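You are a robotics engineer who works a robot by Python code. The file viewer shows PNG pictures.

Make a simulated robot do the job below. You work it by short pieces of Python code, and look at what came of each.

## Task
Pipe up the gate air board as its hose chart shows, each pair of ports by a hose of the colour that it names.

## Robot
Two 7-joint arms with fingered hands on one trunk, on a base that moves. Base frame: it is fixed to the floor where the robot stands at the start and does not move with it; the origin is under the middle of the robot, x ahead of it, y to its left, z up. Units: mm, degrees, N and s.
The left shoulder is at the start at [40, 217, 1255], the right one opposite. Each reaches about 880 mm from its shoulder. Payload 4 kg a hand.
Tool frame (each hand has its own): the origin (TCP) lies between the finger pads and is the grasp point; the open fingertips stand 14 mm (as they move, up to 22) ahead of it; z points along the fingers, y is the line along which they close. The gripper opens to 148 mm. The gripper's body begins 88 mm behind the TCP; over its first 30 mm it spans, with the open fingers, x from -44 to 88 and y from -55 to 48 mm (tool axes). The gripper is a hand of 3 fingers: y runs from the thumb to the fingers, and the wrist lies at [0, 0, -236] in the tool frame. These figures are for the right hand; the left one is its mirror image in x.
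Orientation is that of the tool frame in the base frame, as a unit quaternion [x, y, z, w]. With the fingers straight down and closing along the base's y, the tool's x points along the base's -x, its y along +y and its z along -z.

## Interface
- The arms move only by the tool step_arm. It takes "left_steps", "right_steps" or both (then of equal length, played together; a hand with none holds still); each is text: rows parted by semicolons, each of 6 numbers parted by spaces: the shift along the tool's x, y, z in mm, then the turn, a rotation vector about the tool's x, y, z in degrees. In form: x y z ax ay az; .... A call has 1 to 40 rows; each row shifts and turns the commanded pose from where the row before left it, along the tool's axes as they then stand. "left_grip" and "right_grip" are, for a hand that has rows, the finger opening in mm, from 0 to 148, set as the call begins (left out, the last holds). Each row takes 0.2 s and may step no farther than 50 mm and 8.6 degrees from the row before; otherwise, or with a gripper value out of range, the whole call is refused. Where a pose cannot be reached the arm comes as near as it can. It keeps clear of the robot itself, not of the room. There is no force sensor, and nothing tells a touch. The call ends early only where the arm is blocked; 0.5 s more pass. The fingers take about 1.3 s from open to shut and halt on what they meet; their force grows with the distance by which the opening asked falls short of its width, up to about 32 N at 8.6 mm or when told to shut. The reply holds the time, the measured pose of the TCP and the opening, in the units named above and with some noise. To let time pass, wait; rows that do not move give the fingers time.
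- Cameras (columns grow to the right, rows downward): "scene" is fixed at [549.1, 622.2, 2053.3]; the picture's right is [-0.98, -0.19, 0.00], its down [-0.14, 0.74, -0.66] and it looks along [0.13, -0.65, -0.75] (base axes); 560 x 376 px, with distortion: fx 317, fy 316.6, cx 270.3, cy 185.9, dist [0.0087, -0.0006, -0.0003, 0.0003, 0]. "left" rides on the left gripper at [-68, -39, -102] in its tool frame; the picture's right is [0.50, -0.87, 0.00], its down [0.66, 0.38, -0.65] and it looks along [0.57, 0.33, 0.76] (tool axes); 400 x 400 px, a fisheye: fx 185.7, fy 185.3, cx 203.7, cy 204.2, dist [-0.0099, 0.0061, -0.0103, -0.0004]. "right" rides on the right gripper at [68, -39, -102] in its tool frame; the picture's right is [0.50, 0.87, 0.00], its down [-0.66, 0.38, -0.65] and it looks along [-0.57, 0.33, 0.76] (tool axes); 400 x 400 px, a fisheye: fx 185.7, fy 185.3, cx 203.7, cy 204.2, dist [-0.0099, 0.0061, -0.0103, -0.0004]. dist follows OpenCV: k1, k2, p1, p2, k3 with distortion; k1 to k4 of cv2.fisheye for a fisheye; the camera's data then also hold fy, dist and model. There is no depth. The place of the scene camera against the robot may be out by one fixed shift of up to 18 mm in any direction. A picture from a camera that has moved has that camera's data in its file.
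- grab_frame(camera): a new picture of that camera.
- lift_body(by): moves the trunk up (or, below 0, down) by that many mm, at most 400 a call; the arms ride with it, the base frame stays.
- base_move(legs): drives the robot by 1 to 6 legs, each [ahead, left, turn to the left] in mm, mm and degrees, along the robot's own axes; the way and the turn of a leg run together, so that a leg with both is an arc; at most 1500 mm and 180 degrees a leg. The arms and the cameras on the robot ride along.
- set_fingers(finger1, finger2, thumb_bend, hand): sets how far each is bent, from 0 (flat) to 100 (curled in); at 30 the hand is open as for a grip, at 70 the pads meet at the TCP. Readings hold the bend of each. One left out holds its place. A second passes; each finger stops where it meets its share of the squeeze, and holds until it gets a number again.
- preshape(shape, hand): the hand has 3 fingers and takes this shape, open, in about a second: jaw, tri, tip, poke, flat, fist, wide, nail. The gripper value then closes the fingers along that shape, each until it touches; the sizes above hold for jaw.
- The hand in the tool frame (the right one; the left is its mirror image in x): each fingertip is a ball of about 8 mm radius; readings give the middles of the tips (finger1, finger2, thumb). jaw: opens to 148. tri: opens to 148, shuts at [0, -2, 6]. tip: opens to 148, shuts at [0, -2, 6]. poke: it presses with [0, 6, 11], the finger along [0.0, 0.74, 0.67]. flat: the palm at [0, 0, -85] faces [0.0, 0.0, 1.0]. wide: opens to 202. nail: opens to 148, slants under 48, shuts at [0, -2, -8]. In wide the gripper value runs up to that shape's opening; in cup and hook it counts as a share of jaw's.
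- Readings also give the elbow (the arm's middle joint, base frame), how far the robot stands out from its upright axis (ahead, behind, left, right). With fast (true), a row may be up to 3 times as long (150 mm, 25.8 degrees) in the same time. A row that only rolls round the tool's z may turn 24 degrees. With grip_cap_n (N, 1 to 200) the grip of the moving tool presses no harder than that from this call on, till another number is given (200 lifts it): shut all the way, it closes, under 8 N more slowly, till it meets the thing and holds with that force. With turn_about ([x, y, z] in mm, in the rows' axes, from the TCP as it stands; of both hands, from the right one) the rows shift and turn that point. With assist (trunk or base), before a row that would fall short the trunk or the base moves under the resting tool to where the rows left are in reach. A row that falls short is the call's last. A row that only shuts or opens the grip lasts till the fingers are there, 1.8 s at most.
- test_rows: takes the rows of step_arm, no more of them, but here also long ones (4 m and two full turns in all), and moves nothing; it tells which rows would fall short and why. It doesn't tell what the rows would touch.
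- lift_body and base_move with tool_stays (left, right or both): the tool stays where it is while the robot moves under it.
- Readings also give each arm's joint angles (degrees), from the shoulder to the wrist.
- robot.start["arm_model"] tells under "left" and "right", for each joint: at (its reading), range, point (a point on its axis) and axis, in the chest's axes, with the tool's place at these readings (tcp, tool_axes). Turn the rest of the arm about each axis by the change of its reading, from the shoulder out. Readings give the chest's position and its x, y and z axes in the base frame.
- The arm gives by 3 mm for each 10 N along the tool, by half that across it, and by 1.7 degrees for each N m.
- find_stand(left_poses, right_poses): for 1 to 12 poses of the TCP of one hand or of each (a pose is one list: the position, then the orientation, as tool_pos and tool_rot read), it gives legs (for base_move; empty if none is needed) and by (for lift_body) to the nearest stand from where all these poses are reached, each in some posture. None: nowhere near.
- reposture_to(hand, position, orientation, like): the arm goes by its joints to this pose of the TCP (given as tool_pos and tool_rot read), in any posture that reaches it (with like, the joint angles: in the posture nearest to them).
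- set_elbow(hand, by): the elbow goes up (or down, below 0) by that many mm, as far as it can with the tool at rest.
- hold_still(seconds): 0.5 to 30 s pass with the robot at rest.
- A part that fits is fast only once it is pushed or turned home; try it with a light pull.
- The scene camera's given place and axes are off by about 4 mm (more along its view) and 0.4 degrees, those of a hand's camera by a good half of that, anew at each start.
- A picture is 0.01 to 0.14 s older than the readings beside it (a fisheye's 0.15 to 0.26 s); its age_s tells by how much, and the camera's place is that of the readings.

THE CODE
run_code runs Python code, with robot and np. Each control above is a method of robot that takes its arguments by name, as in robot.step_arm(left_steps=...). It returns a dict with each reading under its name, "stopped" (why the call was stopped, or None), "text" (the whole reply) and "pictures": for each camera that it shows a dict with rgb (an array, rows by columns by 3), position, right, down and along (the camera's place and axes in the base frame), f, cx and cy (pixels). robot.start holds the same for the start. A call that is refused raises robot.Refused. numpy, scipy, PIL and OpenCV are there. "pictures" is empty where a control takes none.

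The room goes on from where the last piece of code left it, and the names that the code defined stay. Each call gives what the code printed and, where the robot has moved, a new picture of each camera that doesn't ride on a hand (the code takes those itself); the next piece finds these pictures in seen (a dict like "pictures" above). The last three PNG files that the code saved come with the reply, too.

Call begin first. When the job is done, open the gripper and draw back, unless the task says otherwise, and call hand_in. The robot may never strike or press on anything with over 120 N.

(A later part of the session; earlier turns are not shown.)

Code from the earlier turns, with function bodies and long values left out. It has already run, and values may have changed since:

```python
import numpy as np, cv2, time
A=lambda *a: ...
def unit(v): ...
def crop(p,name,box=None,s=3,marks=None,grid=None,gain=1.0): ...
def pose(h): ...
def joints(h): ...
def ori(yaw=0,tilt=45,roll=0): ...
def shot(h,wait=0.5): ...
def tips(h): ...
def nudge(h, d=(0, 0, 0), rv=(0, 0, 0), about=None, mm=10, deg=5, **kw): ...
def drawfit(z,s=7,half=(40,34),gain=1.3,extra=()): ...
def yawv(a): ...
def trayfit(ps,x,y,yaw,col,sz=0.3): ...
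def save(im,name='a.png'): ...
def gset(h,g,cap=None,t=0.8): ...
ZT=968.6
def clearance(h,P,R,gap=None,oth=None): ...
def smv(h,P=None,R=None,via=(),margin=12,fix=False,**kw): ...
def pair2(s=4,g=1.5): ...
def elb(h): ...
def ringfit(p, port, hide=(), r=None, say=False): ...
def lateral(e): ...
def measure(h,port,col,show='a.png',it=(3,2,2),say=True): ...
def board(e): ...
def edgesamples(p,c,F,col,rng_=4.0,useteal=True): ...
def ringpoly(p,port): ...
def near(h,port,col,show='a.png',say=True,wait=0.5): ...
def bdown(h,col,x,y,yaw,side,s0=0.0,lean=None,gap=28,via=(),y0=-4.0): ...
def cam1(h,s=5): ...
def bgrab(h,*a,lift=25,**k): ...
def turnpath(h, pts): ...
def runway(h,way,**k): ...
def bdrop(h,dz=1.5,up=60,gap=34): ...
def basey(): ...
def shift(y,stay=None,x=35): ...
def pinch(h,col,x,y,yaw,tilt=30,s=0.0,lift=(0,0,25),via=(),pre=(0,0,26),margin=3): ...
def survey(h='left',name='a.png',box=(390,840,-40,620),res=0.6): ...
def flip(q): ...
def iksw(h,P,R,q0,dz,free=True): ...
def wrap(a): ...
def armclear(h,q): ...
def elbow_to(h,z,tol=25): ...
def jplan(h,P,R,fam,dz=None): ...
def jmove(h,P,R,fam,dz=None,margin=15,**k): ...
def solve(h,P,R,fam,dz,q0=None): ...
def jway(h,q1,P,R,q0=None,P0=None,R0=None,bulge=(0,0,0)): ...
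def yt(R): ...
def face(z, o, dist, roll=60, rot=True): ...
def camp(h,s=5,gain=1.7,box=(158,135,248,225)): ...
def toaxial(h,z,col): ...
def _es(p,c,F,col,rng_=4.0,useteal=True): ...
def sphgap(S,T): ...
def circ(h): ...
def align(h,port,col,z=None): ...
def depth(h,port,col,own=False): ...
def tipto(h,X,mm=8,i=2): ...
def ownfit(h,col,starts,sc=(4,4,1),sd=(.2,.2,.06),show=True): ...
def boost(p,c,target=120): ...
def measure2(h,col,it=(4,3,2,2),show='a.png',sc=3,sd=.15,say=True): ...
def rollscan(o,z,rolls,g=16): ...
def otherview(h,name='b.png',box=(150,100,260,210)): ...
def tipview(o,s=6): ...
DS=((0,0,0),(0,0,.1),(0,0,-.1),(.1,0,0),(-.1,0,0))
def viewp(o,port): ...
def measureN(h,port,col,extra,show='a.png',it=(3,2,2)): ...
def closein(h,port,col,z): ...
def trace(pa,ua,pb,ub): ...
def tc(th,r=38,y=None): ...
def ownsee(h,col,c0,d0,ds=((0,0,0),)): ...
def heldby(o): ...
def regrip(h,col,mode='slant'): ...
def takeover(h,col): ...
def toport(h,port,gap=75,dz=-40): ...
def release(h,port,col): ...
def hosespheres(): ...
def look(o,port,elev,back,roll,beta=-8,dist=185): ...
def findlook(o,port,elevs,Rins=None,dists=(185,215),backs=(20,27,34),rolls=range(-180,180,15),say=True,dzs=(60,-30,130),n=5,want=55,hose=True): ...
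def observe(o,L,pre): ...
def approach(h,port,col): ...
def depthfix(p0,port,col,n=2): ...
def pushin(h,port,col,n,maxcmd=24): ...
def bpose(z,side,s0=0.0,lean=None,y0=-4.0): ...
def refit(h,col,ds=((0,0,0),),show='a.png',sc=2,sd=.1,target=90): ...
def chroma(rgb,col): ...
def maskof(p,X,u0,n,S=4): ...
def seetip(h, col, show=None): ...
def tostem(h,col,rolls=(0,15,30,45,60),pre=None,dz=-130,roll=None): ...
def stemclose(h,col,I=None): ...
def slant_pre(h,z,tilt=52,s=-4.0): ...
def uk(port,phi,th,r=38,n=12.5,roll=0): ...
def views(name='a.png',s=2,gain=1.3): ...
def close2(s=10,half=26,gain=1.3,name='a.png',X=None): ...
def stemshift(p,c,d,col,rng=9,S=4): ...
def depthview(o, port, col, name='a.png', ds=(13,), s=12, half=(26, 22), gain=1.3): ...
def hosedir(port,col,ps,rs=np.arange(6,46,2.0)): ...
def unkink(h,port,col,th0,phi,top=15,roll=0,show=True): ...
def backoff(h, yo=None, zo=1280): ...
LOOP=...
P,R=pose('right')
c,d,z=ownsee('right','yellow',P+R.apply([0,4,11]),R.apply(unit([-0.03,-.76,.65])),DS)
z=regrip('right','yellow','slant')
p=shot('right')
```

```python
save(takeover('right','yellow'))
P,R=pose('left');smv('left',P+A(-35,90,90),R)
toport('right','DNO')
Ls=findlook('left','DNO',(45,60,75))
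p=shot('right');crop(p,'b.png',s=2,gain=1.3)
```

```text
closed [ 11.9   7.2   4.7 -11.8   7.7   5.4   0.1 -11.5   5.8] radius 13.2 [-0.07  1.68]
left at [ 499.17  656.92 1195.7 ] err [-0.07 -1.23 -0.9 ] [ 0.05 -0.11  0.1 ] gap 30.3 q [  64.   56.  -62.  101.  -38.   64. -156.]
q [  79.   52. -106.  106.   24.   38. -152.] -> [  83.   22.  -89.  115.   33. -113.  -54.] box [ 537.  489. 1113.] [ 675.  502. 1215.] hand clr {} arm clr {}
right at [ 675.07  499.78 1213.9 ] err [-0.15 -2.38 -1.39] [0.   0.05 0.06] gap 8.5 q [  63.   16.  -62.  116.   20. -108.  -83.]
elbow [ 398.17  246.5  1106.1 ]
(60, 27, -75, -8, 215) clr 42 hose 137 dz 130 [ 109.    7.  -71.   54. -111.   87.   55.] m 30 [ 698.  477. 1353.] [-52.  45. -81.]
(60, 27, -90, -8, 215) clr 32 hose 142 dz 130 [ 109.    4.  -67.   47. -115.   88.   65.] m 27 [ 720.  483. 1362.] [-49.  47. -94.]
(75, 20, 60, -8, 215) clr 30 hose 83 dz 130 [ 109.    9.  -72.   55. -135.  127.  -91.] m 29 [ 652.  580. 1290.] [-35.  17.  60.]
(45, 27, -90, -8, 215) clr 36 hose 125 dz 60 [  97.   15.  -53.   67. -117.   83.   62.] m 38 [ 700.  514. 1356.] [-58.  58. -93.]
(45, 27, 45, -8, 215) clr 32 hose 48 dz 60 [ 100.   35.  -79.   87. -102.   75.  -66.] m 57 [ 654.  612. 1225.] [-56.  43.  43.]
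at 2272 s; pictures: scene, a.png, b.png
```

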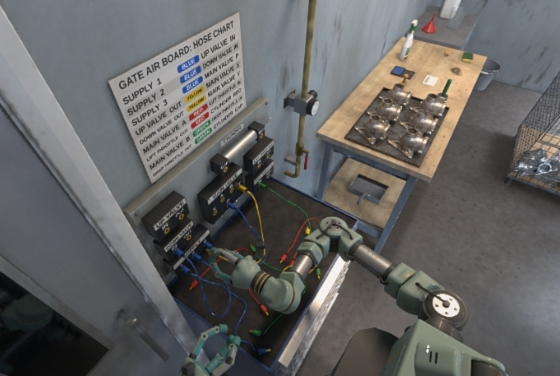

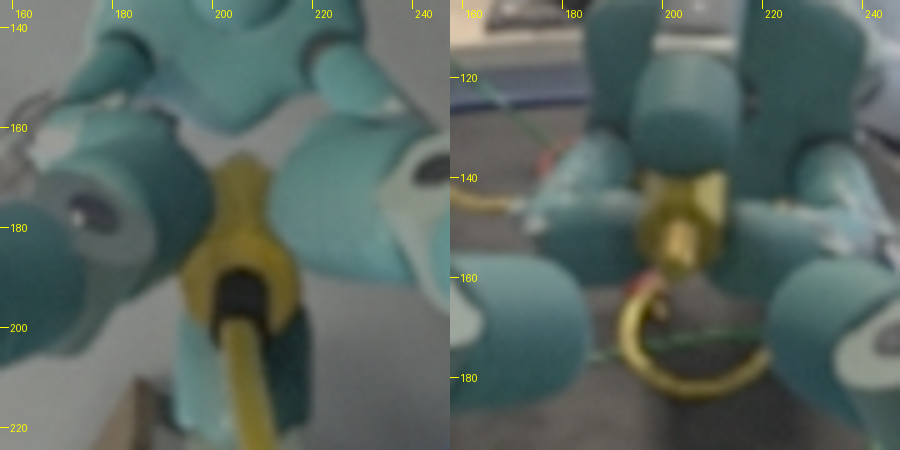

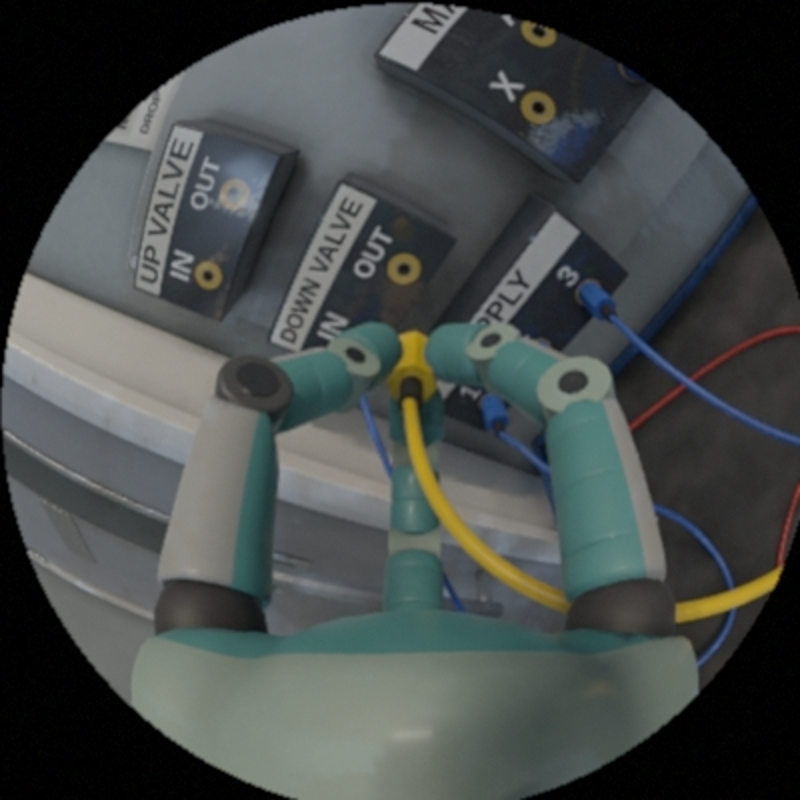

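```python
gset('left',19,t=0.5)
Ls=findlook('left','DNO',(55,60),rolls=(45,52,60,68),backs=(23,27),n=3)
observe('left',Ls[0],A(590,660,1280))
z=approach('right','DNO','yellow')
n=closein('right','DNO','yellow',z)
```

```text
(55, 23, 45, -8, 215) clr 28 hose 63 dz 60 [  98.   25.  -66.   76. -119.  103.  -77.] m 45 [ 655.  607. 1251.] [-56.  33.  42.]
(60, 23, 45, -8, 215) clr 29 hose 67 dz 60 [  97.   20.  -60.   74. -131.  115.  -78.] m 33 [ 650.  598. 1261.] [-53.  29.  41.]
(55, 27, 52, -8, 215) clr 30 hose 59 dz 60 [  99.   28.  -69.   83. -119.   97.  -72.] m 45 [ 652.  607. 1244.] [-50.  35.  50.]
q [  64.   56.  -62.  101.  -38.   64. -156.] -> [  98.   35.  -59.   91. -120.  112.  -75.] box [ 509.  656. 1206.] [ 590.  660. 1280.] hand clr {} arm clr {}
left at [ 590.08  659.7  1282.1 ] err [ 0.08 -0.3   2.1 ] [-0.08 -0.11 -0.1 ] gap 19.6 q [120.  40. -95.  93. -88.  82. -68.]
elbow [ 334.26  969.04 1406.1 ]
left at [ 655.02  607.76 1249.2 ] err [ 0.14  0.5  -2.06] [-0.08 -0.11 -0.1 ] gap 19.6 q [114.  28. -96.  78. -89.  79. -71.]
right at [ 714.73  500.97 1214.8 ] err [-2.48 -1.78 -0.49] [-0.31 -0.14  0.07] gap 8.5 q [  81.   21.  -83.  107.   27. -103.  -64.]
tip-port [-33.72  -0.34  -3.8 ] d [ 0.99  0.04 -0.1 ] [(28, 2), (19, 22)] rms 0.76 ring 72 72 held tip [-1.22  2.19 33.56] [-0.03  0.06  1.  ] px [206.49 167.81]
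tip-port [-32.18   0.65  -0.05] d [1.   0.01 0.01] [(28, 2), (19, 23)] rms 0.76 ring 72 72 held tip [-1.09  2.18 33.63] [-0.03  0.06  1.  ] px [206.56 167.64]
near [-10.32  -1.3    0.81] own [-10.25  -0.95   0.48] ringn 35 69 [(20, 20)] miss [0.5, 0.3] tcp [-44.13  -1.08  -0.29]
near [-8.17 -0.23 -0.45] own [-8.47  0.01 -0.75] ringn 39 64 [(20, 15)] miss [0.6, 0.4] tcp [-42.94   0.49  -0.29]
near [-8.17 -0.2  -0.28] own [-8.48  0.08 -0.62] ringn 38 63 [(19, 15)] miss [0.6, 0.4] tcp [-42.98   0.59  -0.29]
near [-2.75 -0.66 -0.32] own [-3.08 -0.31 -0.74] ringn 32 55 [(19, 5)] miss [0.8, 0.5] tcp [-37.91  -0.67  -1.39]
near [-2.11  0.37  1.17] own [-2.84  0.39  0.99] ringn 31 55 [(18, 3)] miss [0.5, 0.4] tcp [-36.88  -0.03   0.71]
near [-1.58  0.25 -0.57] own [-2.07  0.5  -0.92] ringn 33 55 [(17, 3)] miss [0.7, 0.5] tcp [-36.21  -1.37  -0.89]
near [-2.75  0.17 -0.39] own [-3.12  0.53 -0.83] ringn 35 56 [(19, 5)] miss [0.8, 0.5] tcp [-37.91   0.63  -1.59]
at 2292 s; pictures: scene, c.png, a.png
```

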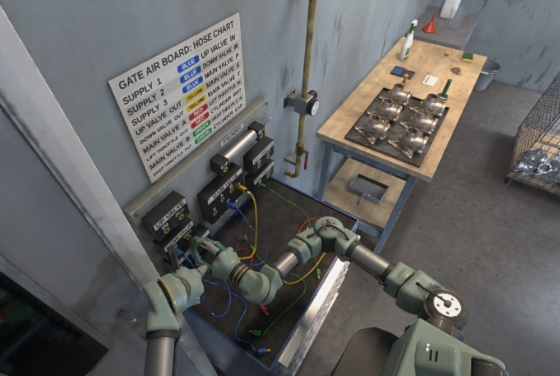

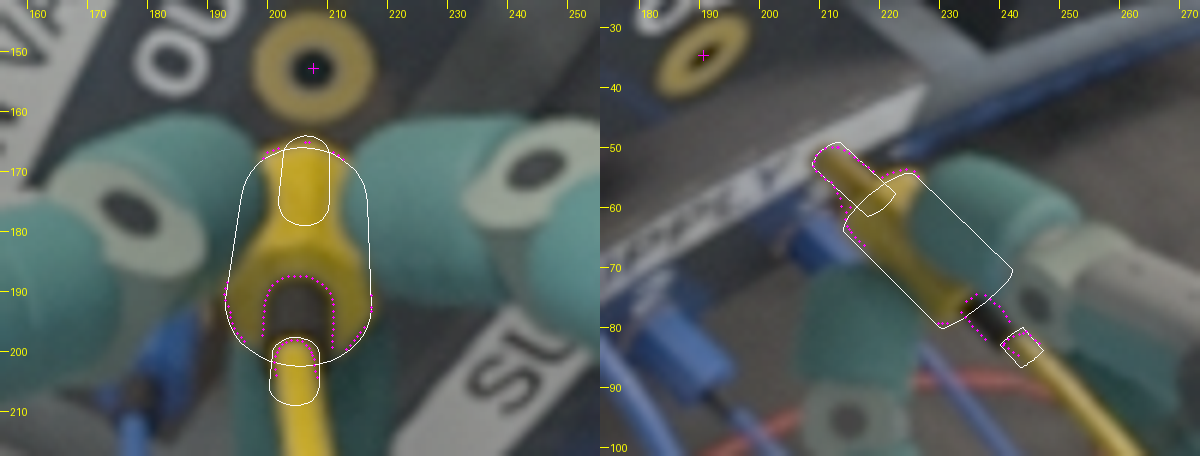

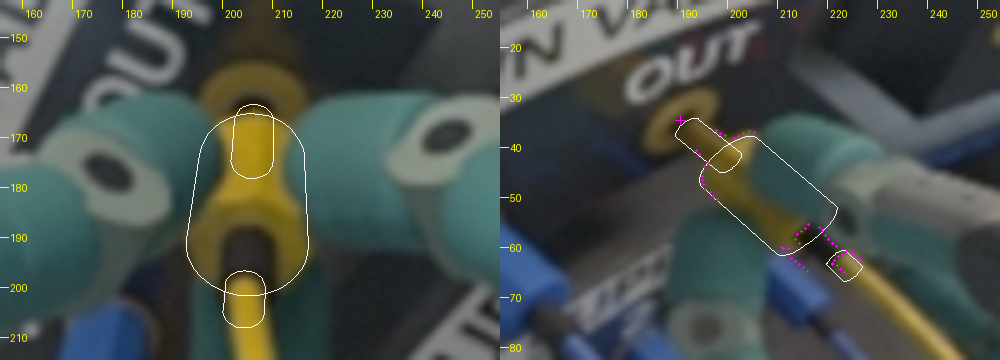

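```python
ok=pushin('right','DNO','yellow',n)
```

```text
cmd 3.6 seen [2.55 0.3  0.57] own 2.7
  cmd 6.6 seen [5.36 0.55 0.41] own 6.0
  cmd 9.6 seen [6.04 0.71 0.56] own 7.3
  cmd 12.6 seen [6.87 0.72 1.08] own 8.3
  cmd 15.6 seen [7.12 0.46 3.06] own 10.3
  cmd 17.6 seen [13.67  1.57 -1.48] own 14.4
  cmd 19.6 seen [14.13  3.26 -1.33] own 13.8
  cmd 10.7 seen [12.95 -1.    0.49] own 13.8
  cmd 20.6 seen [13.34  2.9  -1.01] own 14.0
HELD THE PULL
at 2309 s; pictures: scene, a.png
```

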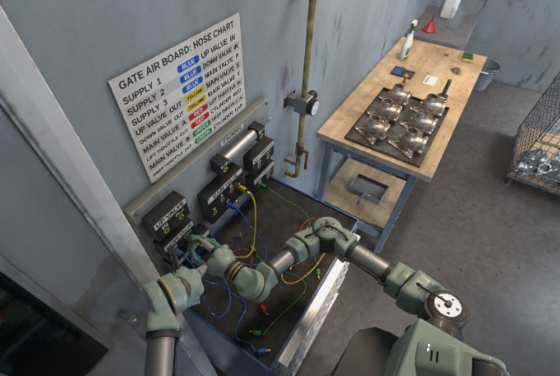

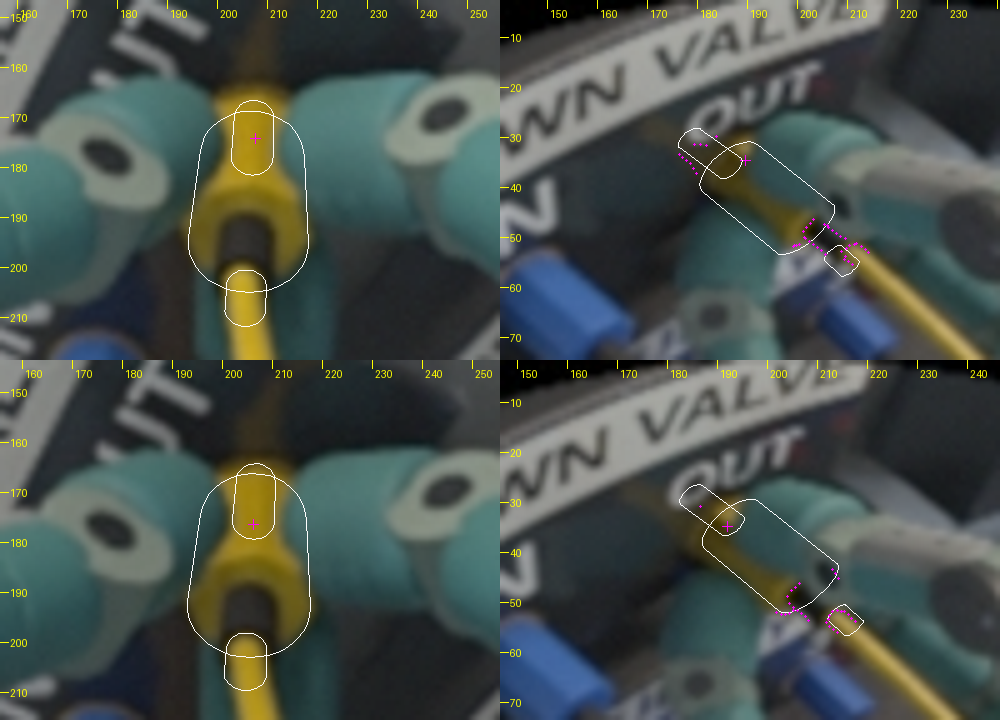

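```python
release('right','DNO','yellow')
d1,i1=depthview('left','DNO','yellow',None);d2,i2=depthview('left','DNI','blue',None);d3,i3=depthview('right','DNO','yellow',None)
save(np.hstack([i2,i1]))
pr,pl=views('c.png')
```

```text
seated DNO depth/lateral [11.69 -0.83  1.3 ] [ 1.   -0.03  0.03] [(44, 0), (55, 7)] rms 0.61 single view 12.7
DNO depth [12.2   0.07  0.12] n 58 regs 0
DNI depth [12.96  0.14  0.49] n 58 regs 0
DNO depth [10.4   0.37  0.25] n 37 regs 3
at 2317 s; pictures: scene, b.png, a.png, c.png
```

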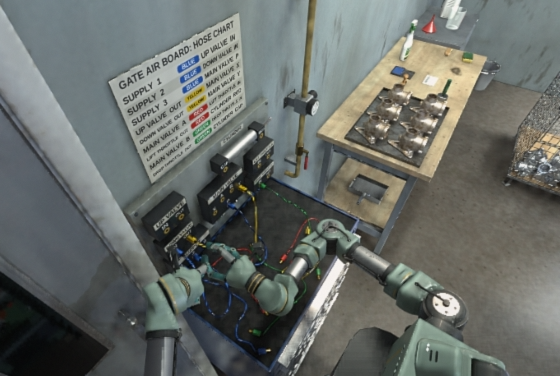

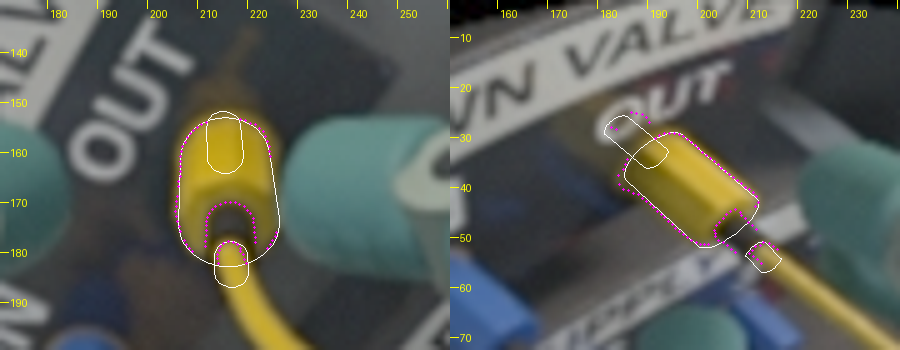

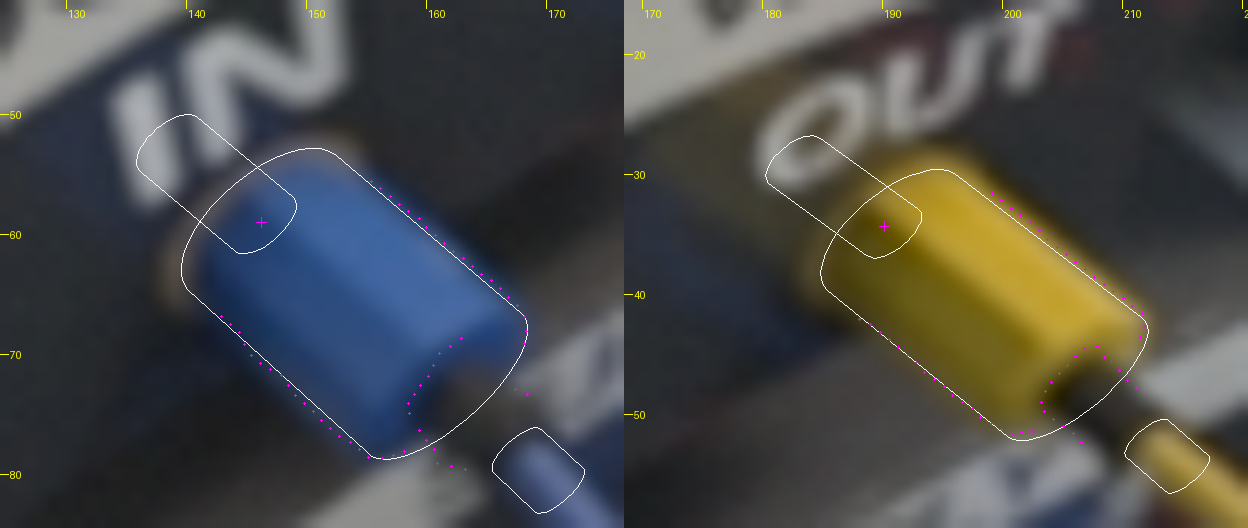

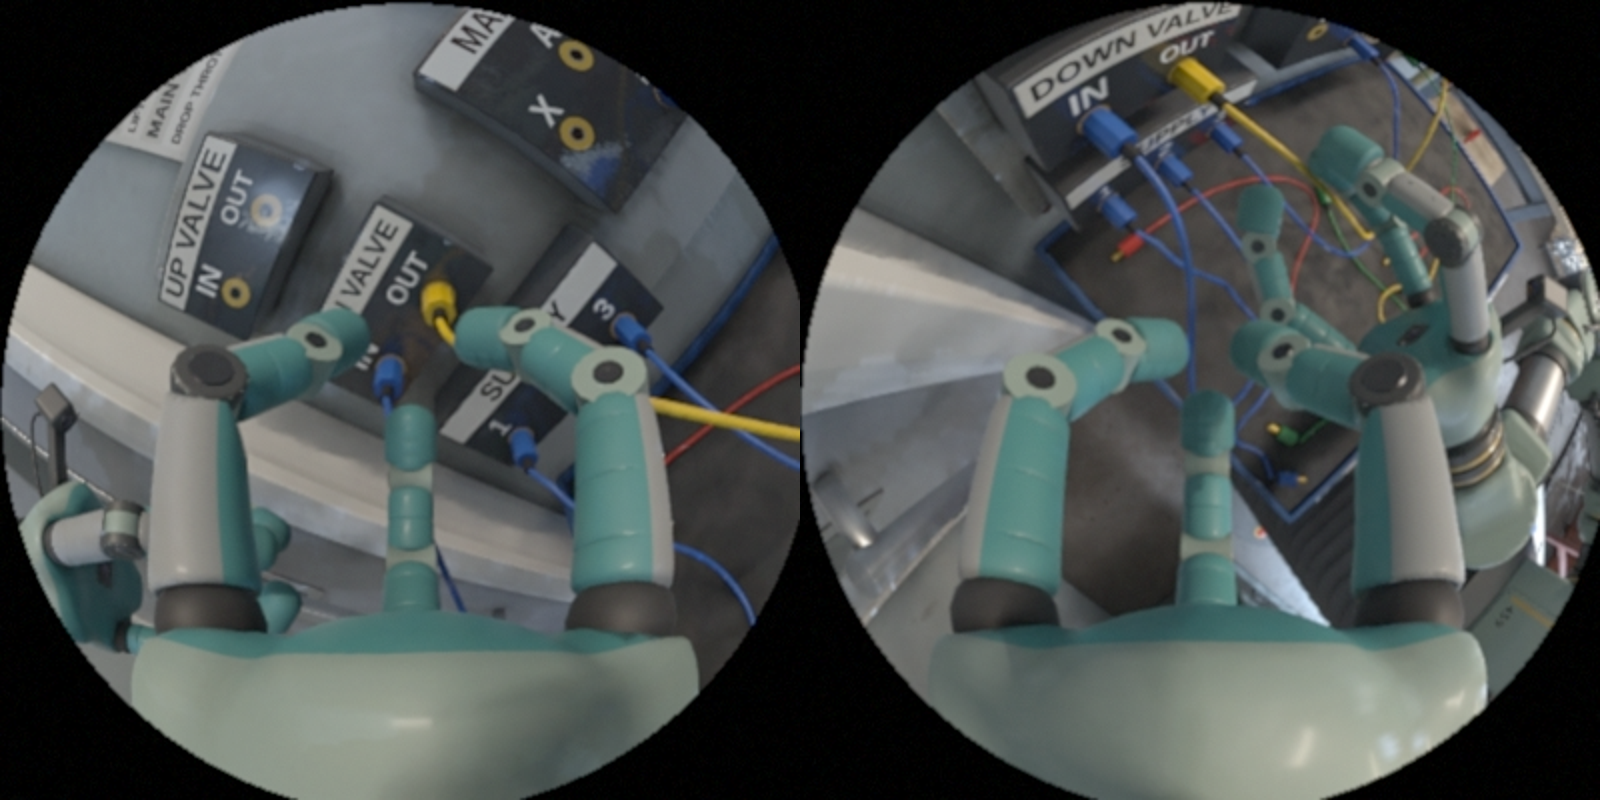

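```python
backoff('right')
shift(170)
gset('left',148,t=0.6)
print(pose('right')[0],pose('left')[0])
survey('left')
pr,pl=views('b.png')
```

```text
left at [ 538.07  687.94 1281.6 ] err [-1.93 -0.07  1.6 ] [-0.12 -0.15 -0.02] gap 19.6 q [122.  47. -94. 104. -89.  84. -64.]
q [  75.   18.  -76.  122.   29. -125.  -62.] -> [  82.   39.  -37.  106. -133.  129.  -42.] box [ 540.  388. 1252.] [ 637.  501. 1252.] hand clr {} arm clr {}
right at [ 541.7   387.25 1253.5 ] err [ 1.7  -0.75  1.3 ] [ 0.04  0.03 -0.14] gap 41.0 q [110.  51. -82. 106. -96.  88. -26.]
elbow [ 311.43   59.32 1349.7 ]
base [ 28.04 182.15   0.  ] -23.0
[ 537.23   26.24 1253.7 ] [ 535.34  325.93 1282.4 ]
at 2332 s; pictures: scene, a.png, b.png
```

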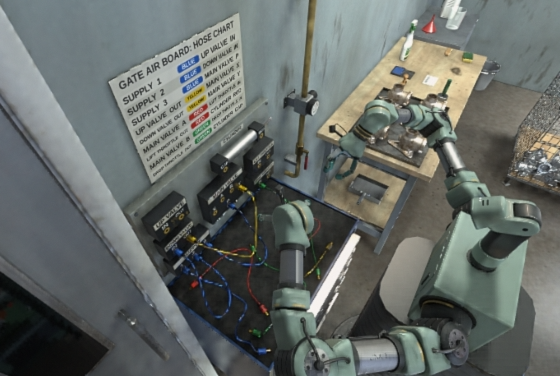

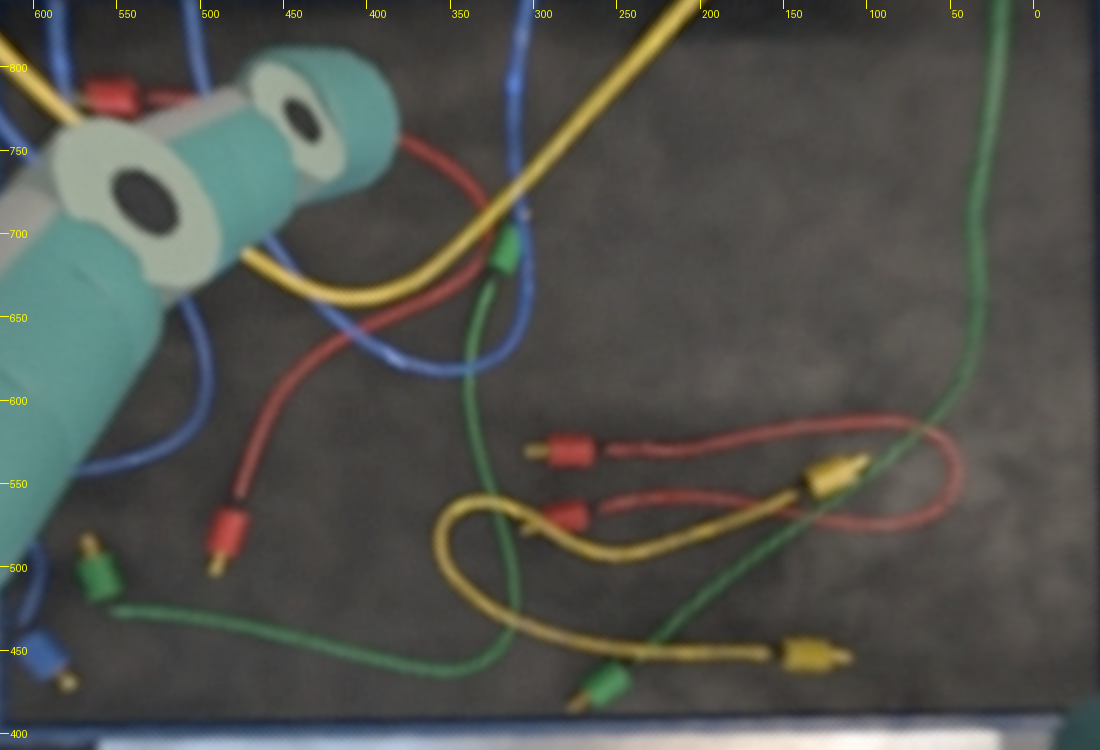

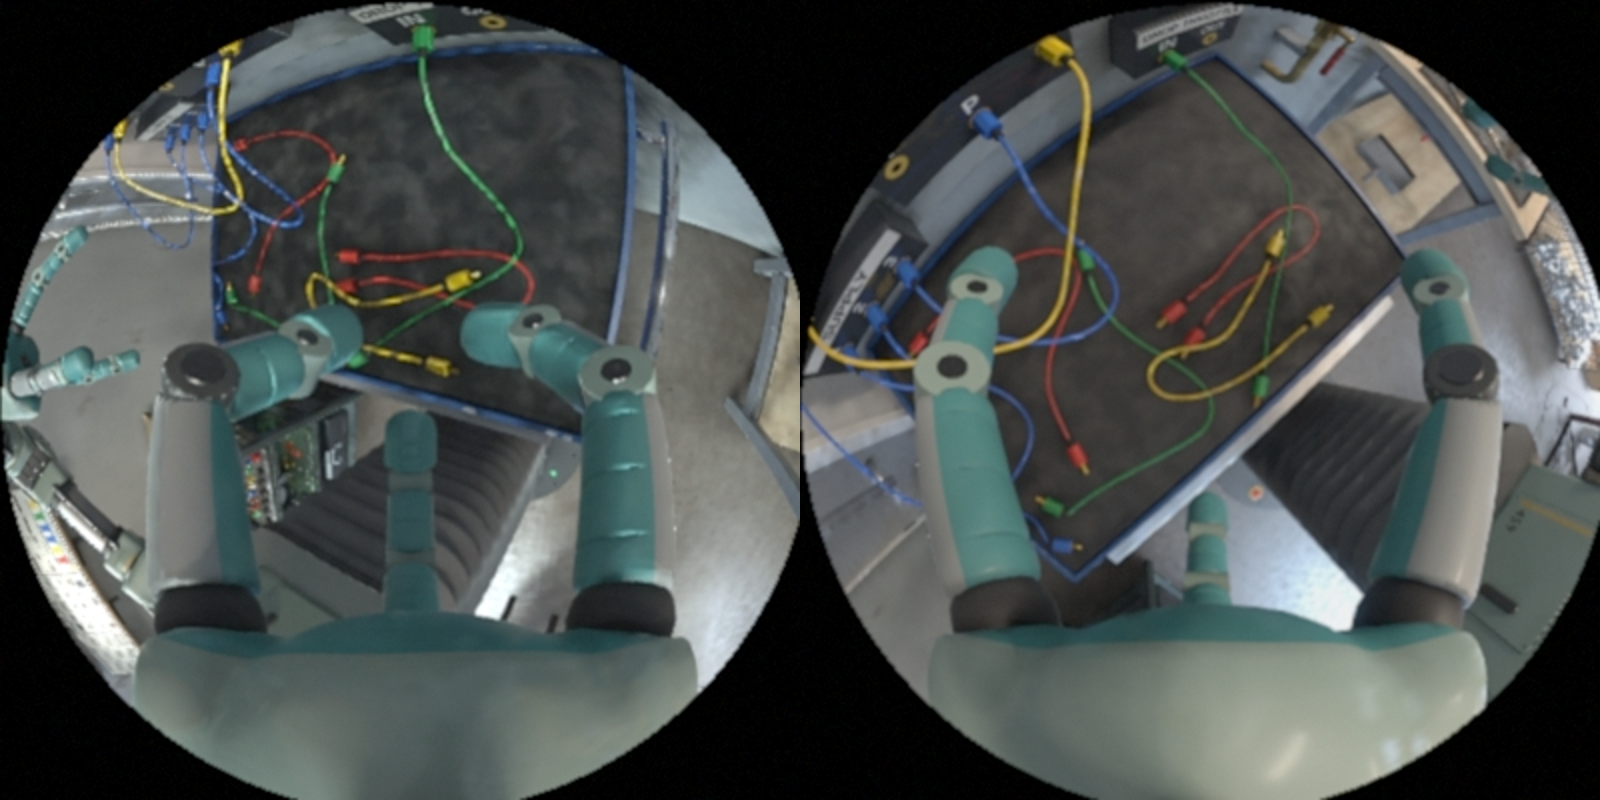

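```python
ua=np.array([(226,60),(222,100),(226,140),(236,175),(241,200),(232,212),(200,210),(160,198),(130,175)])/2-0.25
ub=(np.array([(1070,58),(1086,90),(1084,150),(1076,210),(1070,270),(1060,315),(1035,342),(1000,352),(900,366),(850,360),(812,330)])-[800,0])/2-0.25
import io,contextlib
with contextlib.redirect_stdout(io.StringIO()): r=trace(pr,ua,pl,ub)
print(r.round())
zt=trayfit([pl],446,134,-90,'yellow');save(drawfit(zt))
for t in(40,43):
  for b in(0,-6,-10):
    OPT['sbias']=b;P,R=slant_pre('left',zt,t,-3);c=clearance('left',P,R,21);q,m,E=solve('left',P,R,1,-40,joints('left'))
    print(t,b,{k:round(float(v),1) for k,v in c.items() if v<25},q.round(),round(m),E)
OPT['sbias']=0
```

```text
[[ 752.  243. 1207.]
 [ 717.  256. 1194.]
 [ 804.  616.  961.]
 [ 662.  319. 1126.]
 [ 640.  355. 1091.]
 [ 632.  403. 1072.]
 [ 634.  414. 1115.]
 [ 635.  318. 1214.]
 [ 697.  487. 1194.]]
plug [448.32 140.93 968.6 ] yaw -90.9 [(19, 6)] rms 0.37
40 0 {'tray': -0.9, 'rimF': 2.3} [  84.   31. -101.  115. -106.   46.  -22.] 29 [ 395.37  561.22 1217.87]
40 -6 {'tray': -0.9, 'rimF': 4.1} [  84.   30. -101.  111.  -97.   48.  -36.] 33 [ 397.49  557.   1217.87]
40 -10 {'tray': -0.9, 'rimF': 5.4} [  84.   30. -101.  109.  -92.   50.  -44.] 35 [ 399.41  553.06 1217.87]
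43 0 {'tray': -1.1, 'rimF': 2.1} [  84.   32. -103.  115. -103.   41.  -23.] 29 [ 391.69  568.23 1217.87]
43 -6 {'tray': -1.1, 'rimF': 3.2} [  84.   32. -103.  111.  -93.   43.  -38.] 33 [ 394.18  563.53 1217.87]
43 -10 {'tray': -1.1, 'rimF': 4.0} [  84.   31. -102.  108.  -87.   45.  -48.] 36 [ 396.4   559.19 1217.87]
at 2332 s; pictures: a.png
```

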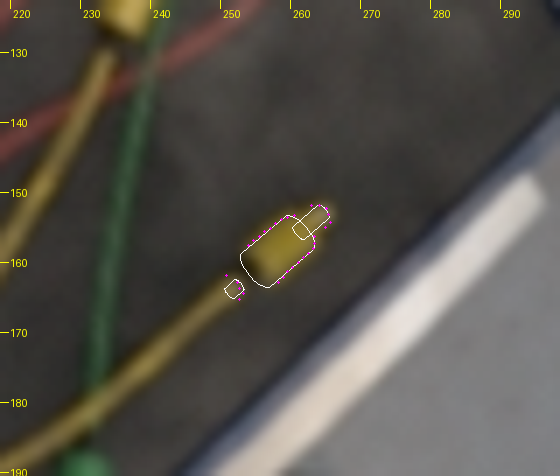

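```python
LOOP=np.vstack([LOOP,np.array([[717,256,1194,6],[690,285,1160,6],[662,319,1126,6],[640,355,1091,6],[632,403,1072,6],[645,445,1110,6],[670,470,1160,6],[697,487,1194,6]],float)])
OPT['sbias']=-5;OPT['nohose']=False
gset('left',44,cap=12,t=0.5)
P,R=slant_pre('left',dict(c=A(447,135,ZT),d=yawv(-90)),43,-3)
jmove('left',P+A(20,0,85),R,1,-30)
elbow_to('left',1220)
z=pinch('left','yellow',447,135,-90,tilt=43,s=-3,lift=(6,0,25))
OPT['sbias']=0
```

```text
q [122.  47. -94. 104. -89.  84. -64.] -> [ 84.  32. -86. 111. -96.  60. -38.] box [ 467.  137. 1064.] [ 518.  279. 1228.] hand clr {} arm clr {}
left at [ 466.24  133.18 1065.9 ] err [-0.63 -3.43  1.9 ] [-0.37  0.22 -0.06] gap 42.8 q [ 90.  31. -94. 111. -90.  53. -36.]
elbow [ 394.18  563.69 1252.6 ]
left at [ 447.73  138.49 1003.8 ] err [ 0.86  1.88 -1.2 ] [-0.05 -0.14 -0.13] gap 42.8 q [  77.   32.  -89.  114. -105.   56.  -34.]
plug [448.64 140.72 968.49] yaw -93.5 [(52, 28)] rms 0.61
down [ 0.62  3.66 -1.1 ] [-16.1   8.8   6.   14.7   8.    5.   -0.3 -18.3   6.2]
closed [-13.3   6.4   5.9  13.7   6.1   5.7   0.  -12.4   4.8] [66.0, 66.0, 67.0]
held [-14.    5.6   5.8  13.8   5.2   5.8  -0.3 -15.    4.7] [-1.59  3.72 10.5 ] [-0.09 -0.73  0.68]
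at 2361 s; pictures: scene, a.png
```

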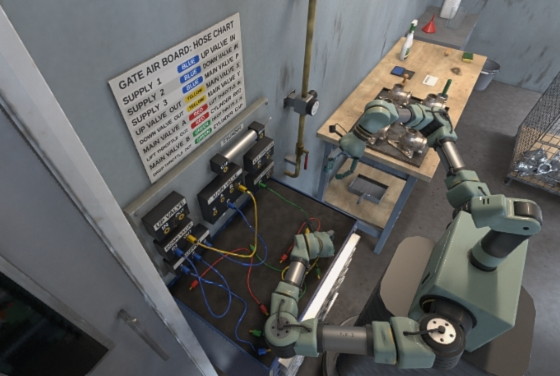

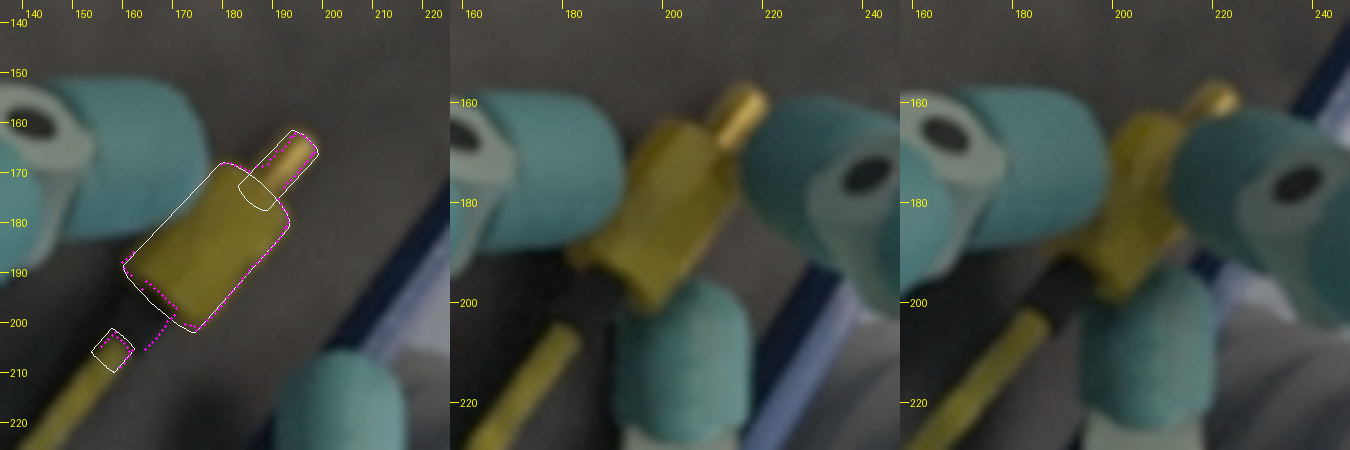

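```python
smv('left',A(480,160,1060),ori(-95,43),mm=15)
smv('left',A(520,270,1135),ori(-88,43),mm=20)
P,R=pose('right');gset('right',19,t=0.5);smv('right',A(500,0,1250),R)
shift(250,stay='left')
elbow_to('left',1230)
pr,pl=views('b.png')
P,R=pose('left');print(P,tips('left').ravel())
c,d,z=ownsee('left','yellow',P+R.apply([-0.5,3,12.5]),R.apply(unit([-0.05,-.73,.68])),DS)
save(drawfit(z));print(d)
```

```text
left at [ 480.26  159.8  1064.5 ] err [ 0.26 -0.2   4.5 ] [ 0.02  0.09 -0.23] gap 9.1 q [ 83.  34. -85. 109. -94.  63. -43.]
left at [ 519.18  272.7  1132.9 ] err [-0.82  2.7  -2.1 ] [-0.    0.22  0.16] gap 9.1 q [ 89.  48. -80. 106. -86.  73. -55.]
right at [ 499.99   -1.56 1252.  ] err [-0.01 -1.56  2.  ] [ 0.1  -0.12 -0.02] gap 18.9 q [111.  58. -80. 114. -95.  89. -26.]
base [ 38.58 244.39   0.  ] -22.6
[ 518.89  269.31 1131.7 ] [-14.    5.6   5.8  13.8   5.2   5.8  -0.3 -15.    4.7]
own view: plug at [ 1.11  0.13 13.57] [-0.08 -0.73  0.68] moved [-1.18 -2.94  2.04] size says -0.1 farther [(34, 25)] rms 0.45
[ 0.12 -0.99 -0.  ]
at 2372 s; pictures: scene, b.png, a.png
```

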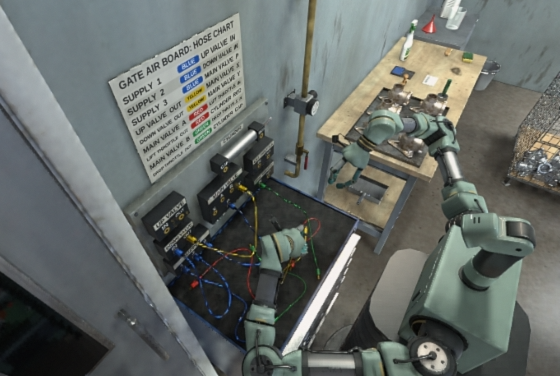

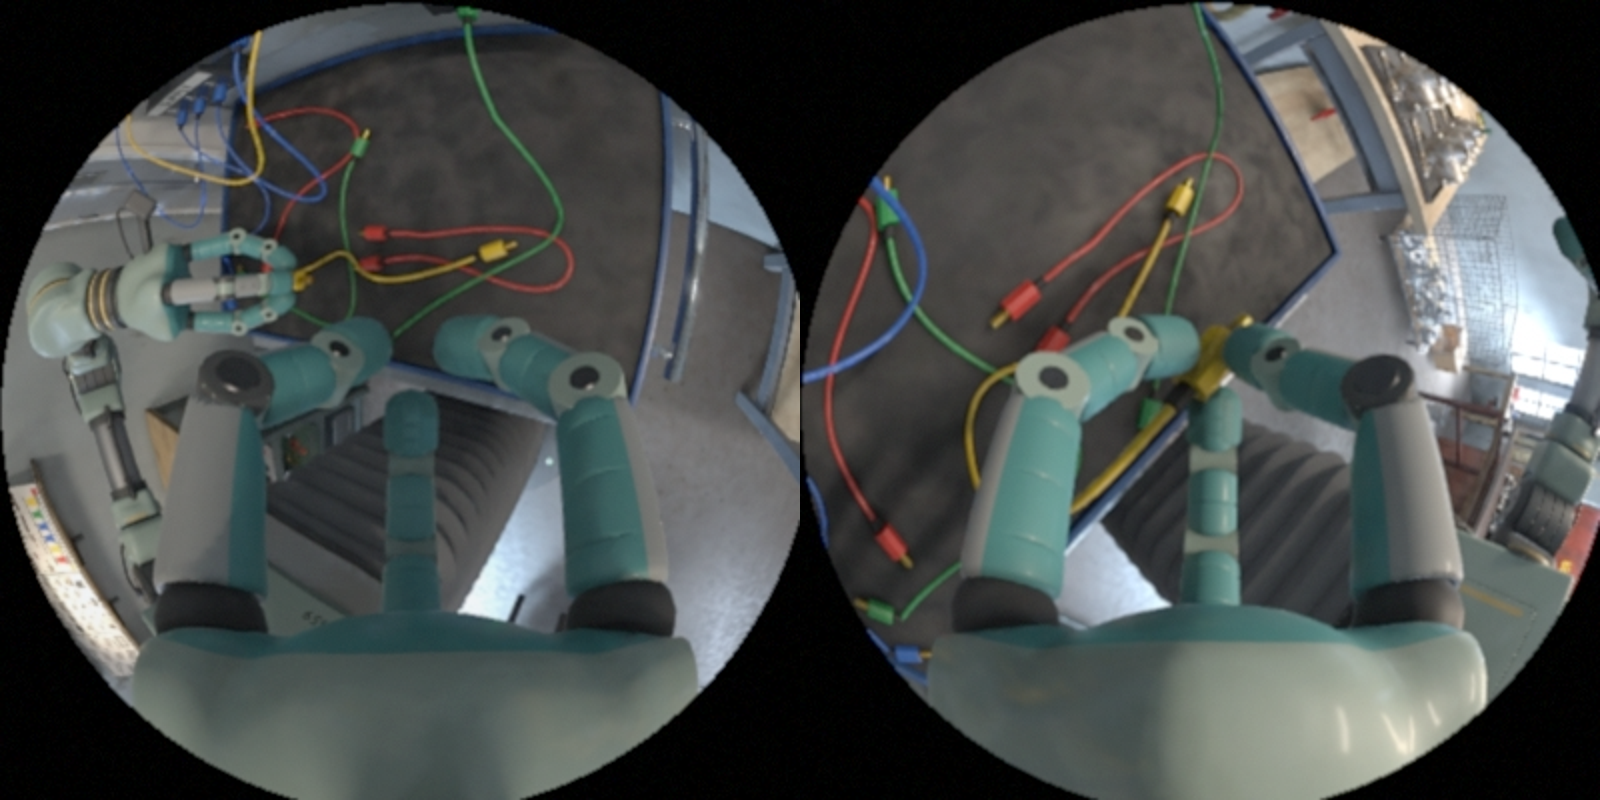

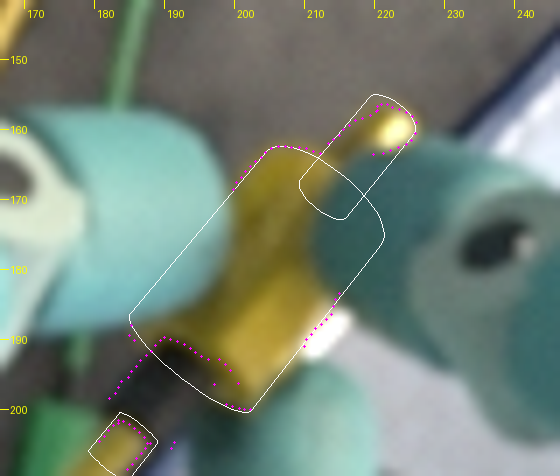

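```python
tostem('left','yellow',pre=A(490,basey()-150,1200))
```

```text
in hand [ 1.02  0.08 13.36] [-0.07 -0.72  0.69] [(31, 25)] world d [ 0.11 -0.99 -0.01]
rolls {0: -2.6, 15: -1.7, 30: 0.4, 45: 3.3, 60: 5.7} -> -45
right at [ 490.03   93.88 1201.8 ] err [ 0.03 -0.37  1.8 ] [-0.01 -0.11 -0.03] gap 18.9 q [106.  58. -81. 123. -99.  82. -15.]
q [106.  58. -81. 123. -99.  82. -15.] -> [  56.   50.  -61.   93.  -41.   69. -151.] box [ 492.   98. 1132.] [ 515.  150. 1197.] hand clr {} arm clr {}
right at [ 516.21  152.42 1129.3 ] err [ 0.75  1.98 -2.29] [ 0.24 -0.1   0.13] gap 18.9 q [  52.   48.  -54.   94.  -47.   70. -147.]
elbow [ 298.91 -223.06 1108.8 ]
right at [ 526.6   189.99 1125.9 ] err [ 0.47 -0.21  3.92] [0.06 0.04 0.25] gap 18.9 q [  53.   43.  -55.   92.  -49.   67. -145.]
tip in other [-3.18  0.07 44.48] shifts [-0.25 -1.  ] [-1.75  1.25] scores 0.28 0.50 off [-2.32  0.24]
tip in other [ 1.31 -1.44 22.73] shifts [-0.5  -0.75] [-0.5   0.75] scores 0.31 0.49 off [-1.27  0.09]
tip in other [0.53 1.05 8.74] shifts [-0.25 -0.75] [-1.75  2.25] scores 0.29 0.55 off [-2.18  0.75]
tip in other [0.73 0.06 0.81] shifts [ 0.25 -0.5 ] [-1.5  2. ] scores 0.29 0.56 off [-1.44  0.78]
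stem grip [ 8.6  5.4  7.2 -8.4  5.2  4.9  0.5 -7.9  4.9] radius 9.3 e [1.   0.46 0.14]
at 2388 s; pictures: scene, a.png
```

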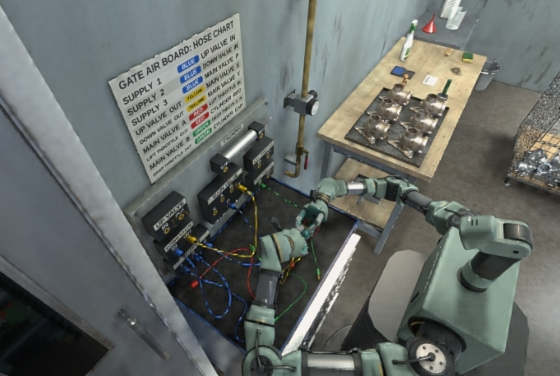

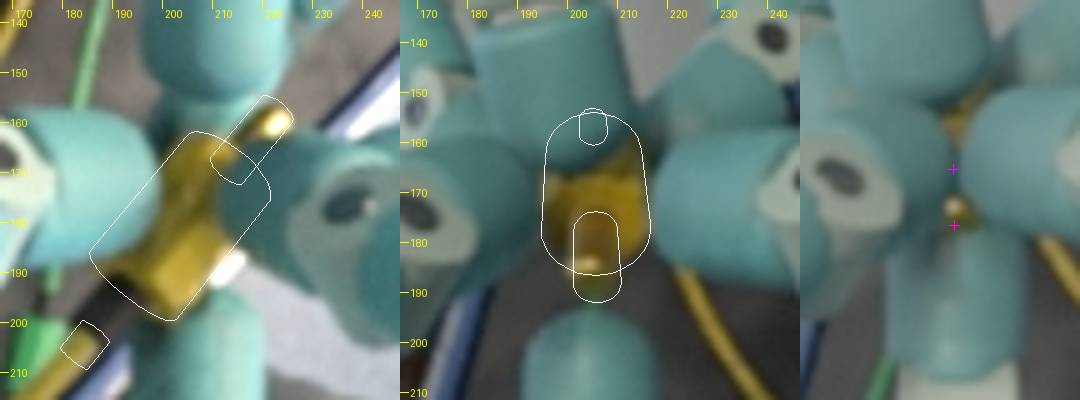

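```python
z=regrip('left','yellow','slant')
p=shot('left');crop(p,'b.png',(90,100,310,320),s=3,gain=1.3)
```

```text
own view: plug at [ 1.52  0.44 14.59] [-0.11 -0.74  0.67] moved [-1.19 -0.32  0.85] size says 0.5 farther [(61, 0)] rms 0.37
left at [ 517.54  272.21 1129.5 ] err [ 0.55  0.69 -0.9 ] [ 0.26 -0.27 -0.19] gap 22.6 q [ 64.  43. -56. 111. -90.  60. -48.]
left at [ 514.92  275.   1122.8 ] err [-0.83 -0.74  0.47] [-0.14  0.27  0.25] gap 33.2 q [ 38.  40. -39. 110. -71.  46. -70.]
own view: plug at [ 1.33  0.89 13.46] [0.03 0.01 1.  ] moved [-2.05  0.89 -0.35] size says 1.0 farther [(44, 8)] rms 0.51
own view: plug at [1.99 0.95 9.57] [ 0.02 -0.01  1.  ] moved [ 0.29 -0.2   0.21] size says 5.5 farther [(53, 7)] rms 0.46
own view: plug at [-0.5  -1.02  9.37] [-0.01 -0.03  1.  ] moved [ 0.22 -0.2   0.35] size says 2.9 farther [(43, 8)] rms 0.49
at 2399 s; pictures: scene, a.png, b.png
```

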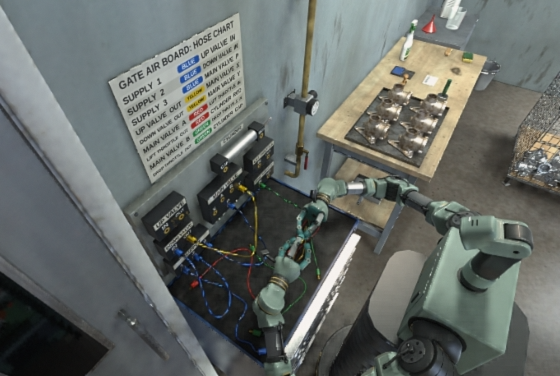

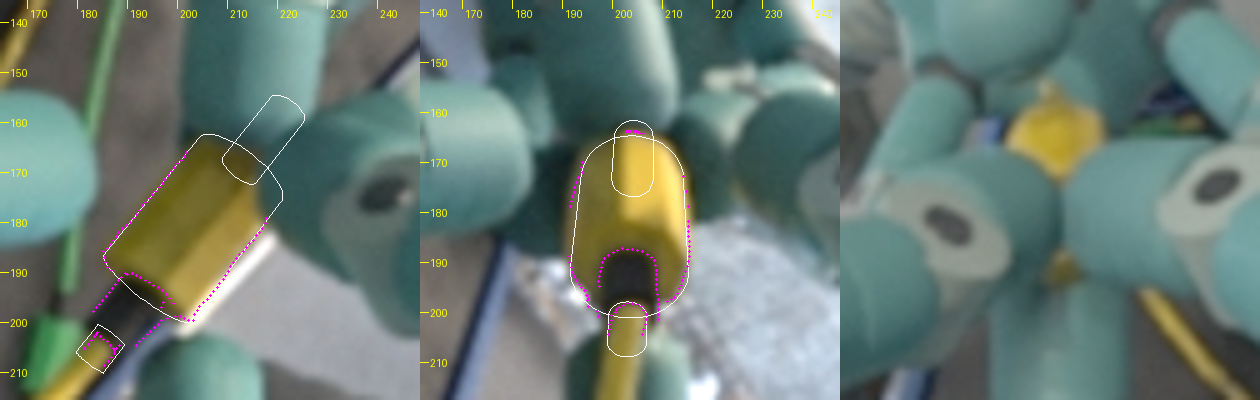

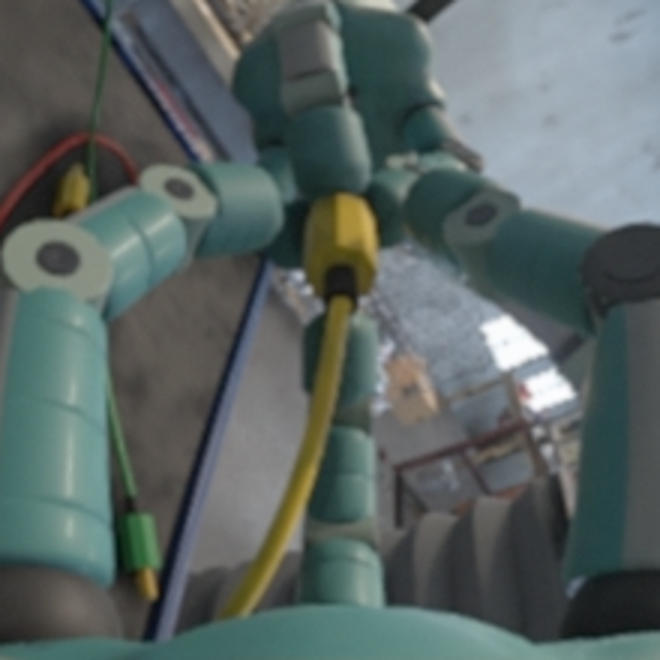

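```python
save(takeover('left','yellow'))
P,R=pose('right');smv('right',P+A(-25,-70,110),R)
nudge('left',(0,20,50),mm=20)
toport('left','X')
Ls=findlook('right','X',(50,60,70))
p=shot('left');crop(p,'b.png',s=2,gain=1.3)
```

```text
closed [-12.5   6.6   6.6  10.3   6.6   4.8   0.2 -12.2   5.9] radius 12.9 [-1.1   0.61]
right at [ 496.46  121.92 1233.3 ] err [-3.08  1.72  0.3 ] [-0.21 -0.09 -0.1 ] gap 29.2 q [  60.   54.  -49.  100.  -44.   70. -135.]
q [  74.   54.  -85.  112.   -9.   29. -108.] -> [  83.   35.  -90.  121.   28. -104.  -57.] box [ 525.  298. 1172.] [ 677.  378. 1205.] hand clr {} arm clr {}
left at [ 676.15  375.91 1208.2 ] err [-0.68 -2.56  2.9 ] [-0.13 -0.16  0.24] gap 10.3 q [  72.   34.  -75.  122.   25. -104.  -69.]
elbow [ 380.37  642.78 1167.3 ]
(50, 20, 45, 3, 215) clr 35 hose 30 dz 60 [  99.   21.  -79.   75. -101.   70.  -70.] m 44 [ 688.  278. 1235.] [ 60.  47. -46.]
(60, 20, 60, 3, 215) clr 40 hose 39 dz 60 [  98.   13.  -67.   66. -121.   92.  -88.] m 36 [ 695.  280. 1252.] [ 55.  39. -60.]
(60, 20, 60, -8, 185) clr 30 hose 24 dz 60 [  97.    6.  -63.   56. -133.  109. -100.] m 29 [ 691.  274. 1229.] [ 55.  28. -60.]
(70, 20, 75, -8, 185) clr 32 hose 39 dz 130 [ 111.    0.  -89.   43. -111.  103. -106.] m 23 [ 694.  277. 1247.] [ 38.  20. -80.]
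(50, 20, -75, -8, 215) clr 38 hose 137 dz 130 [110.   2. -80.  44. -86.  77.  35.] m 25 [ 690.  376. 1340.] [69. 50. 80.]
at 2416 s; pictures: scene, a.png, b.png
```

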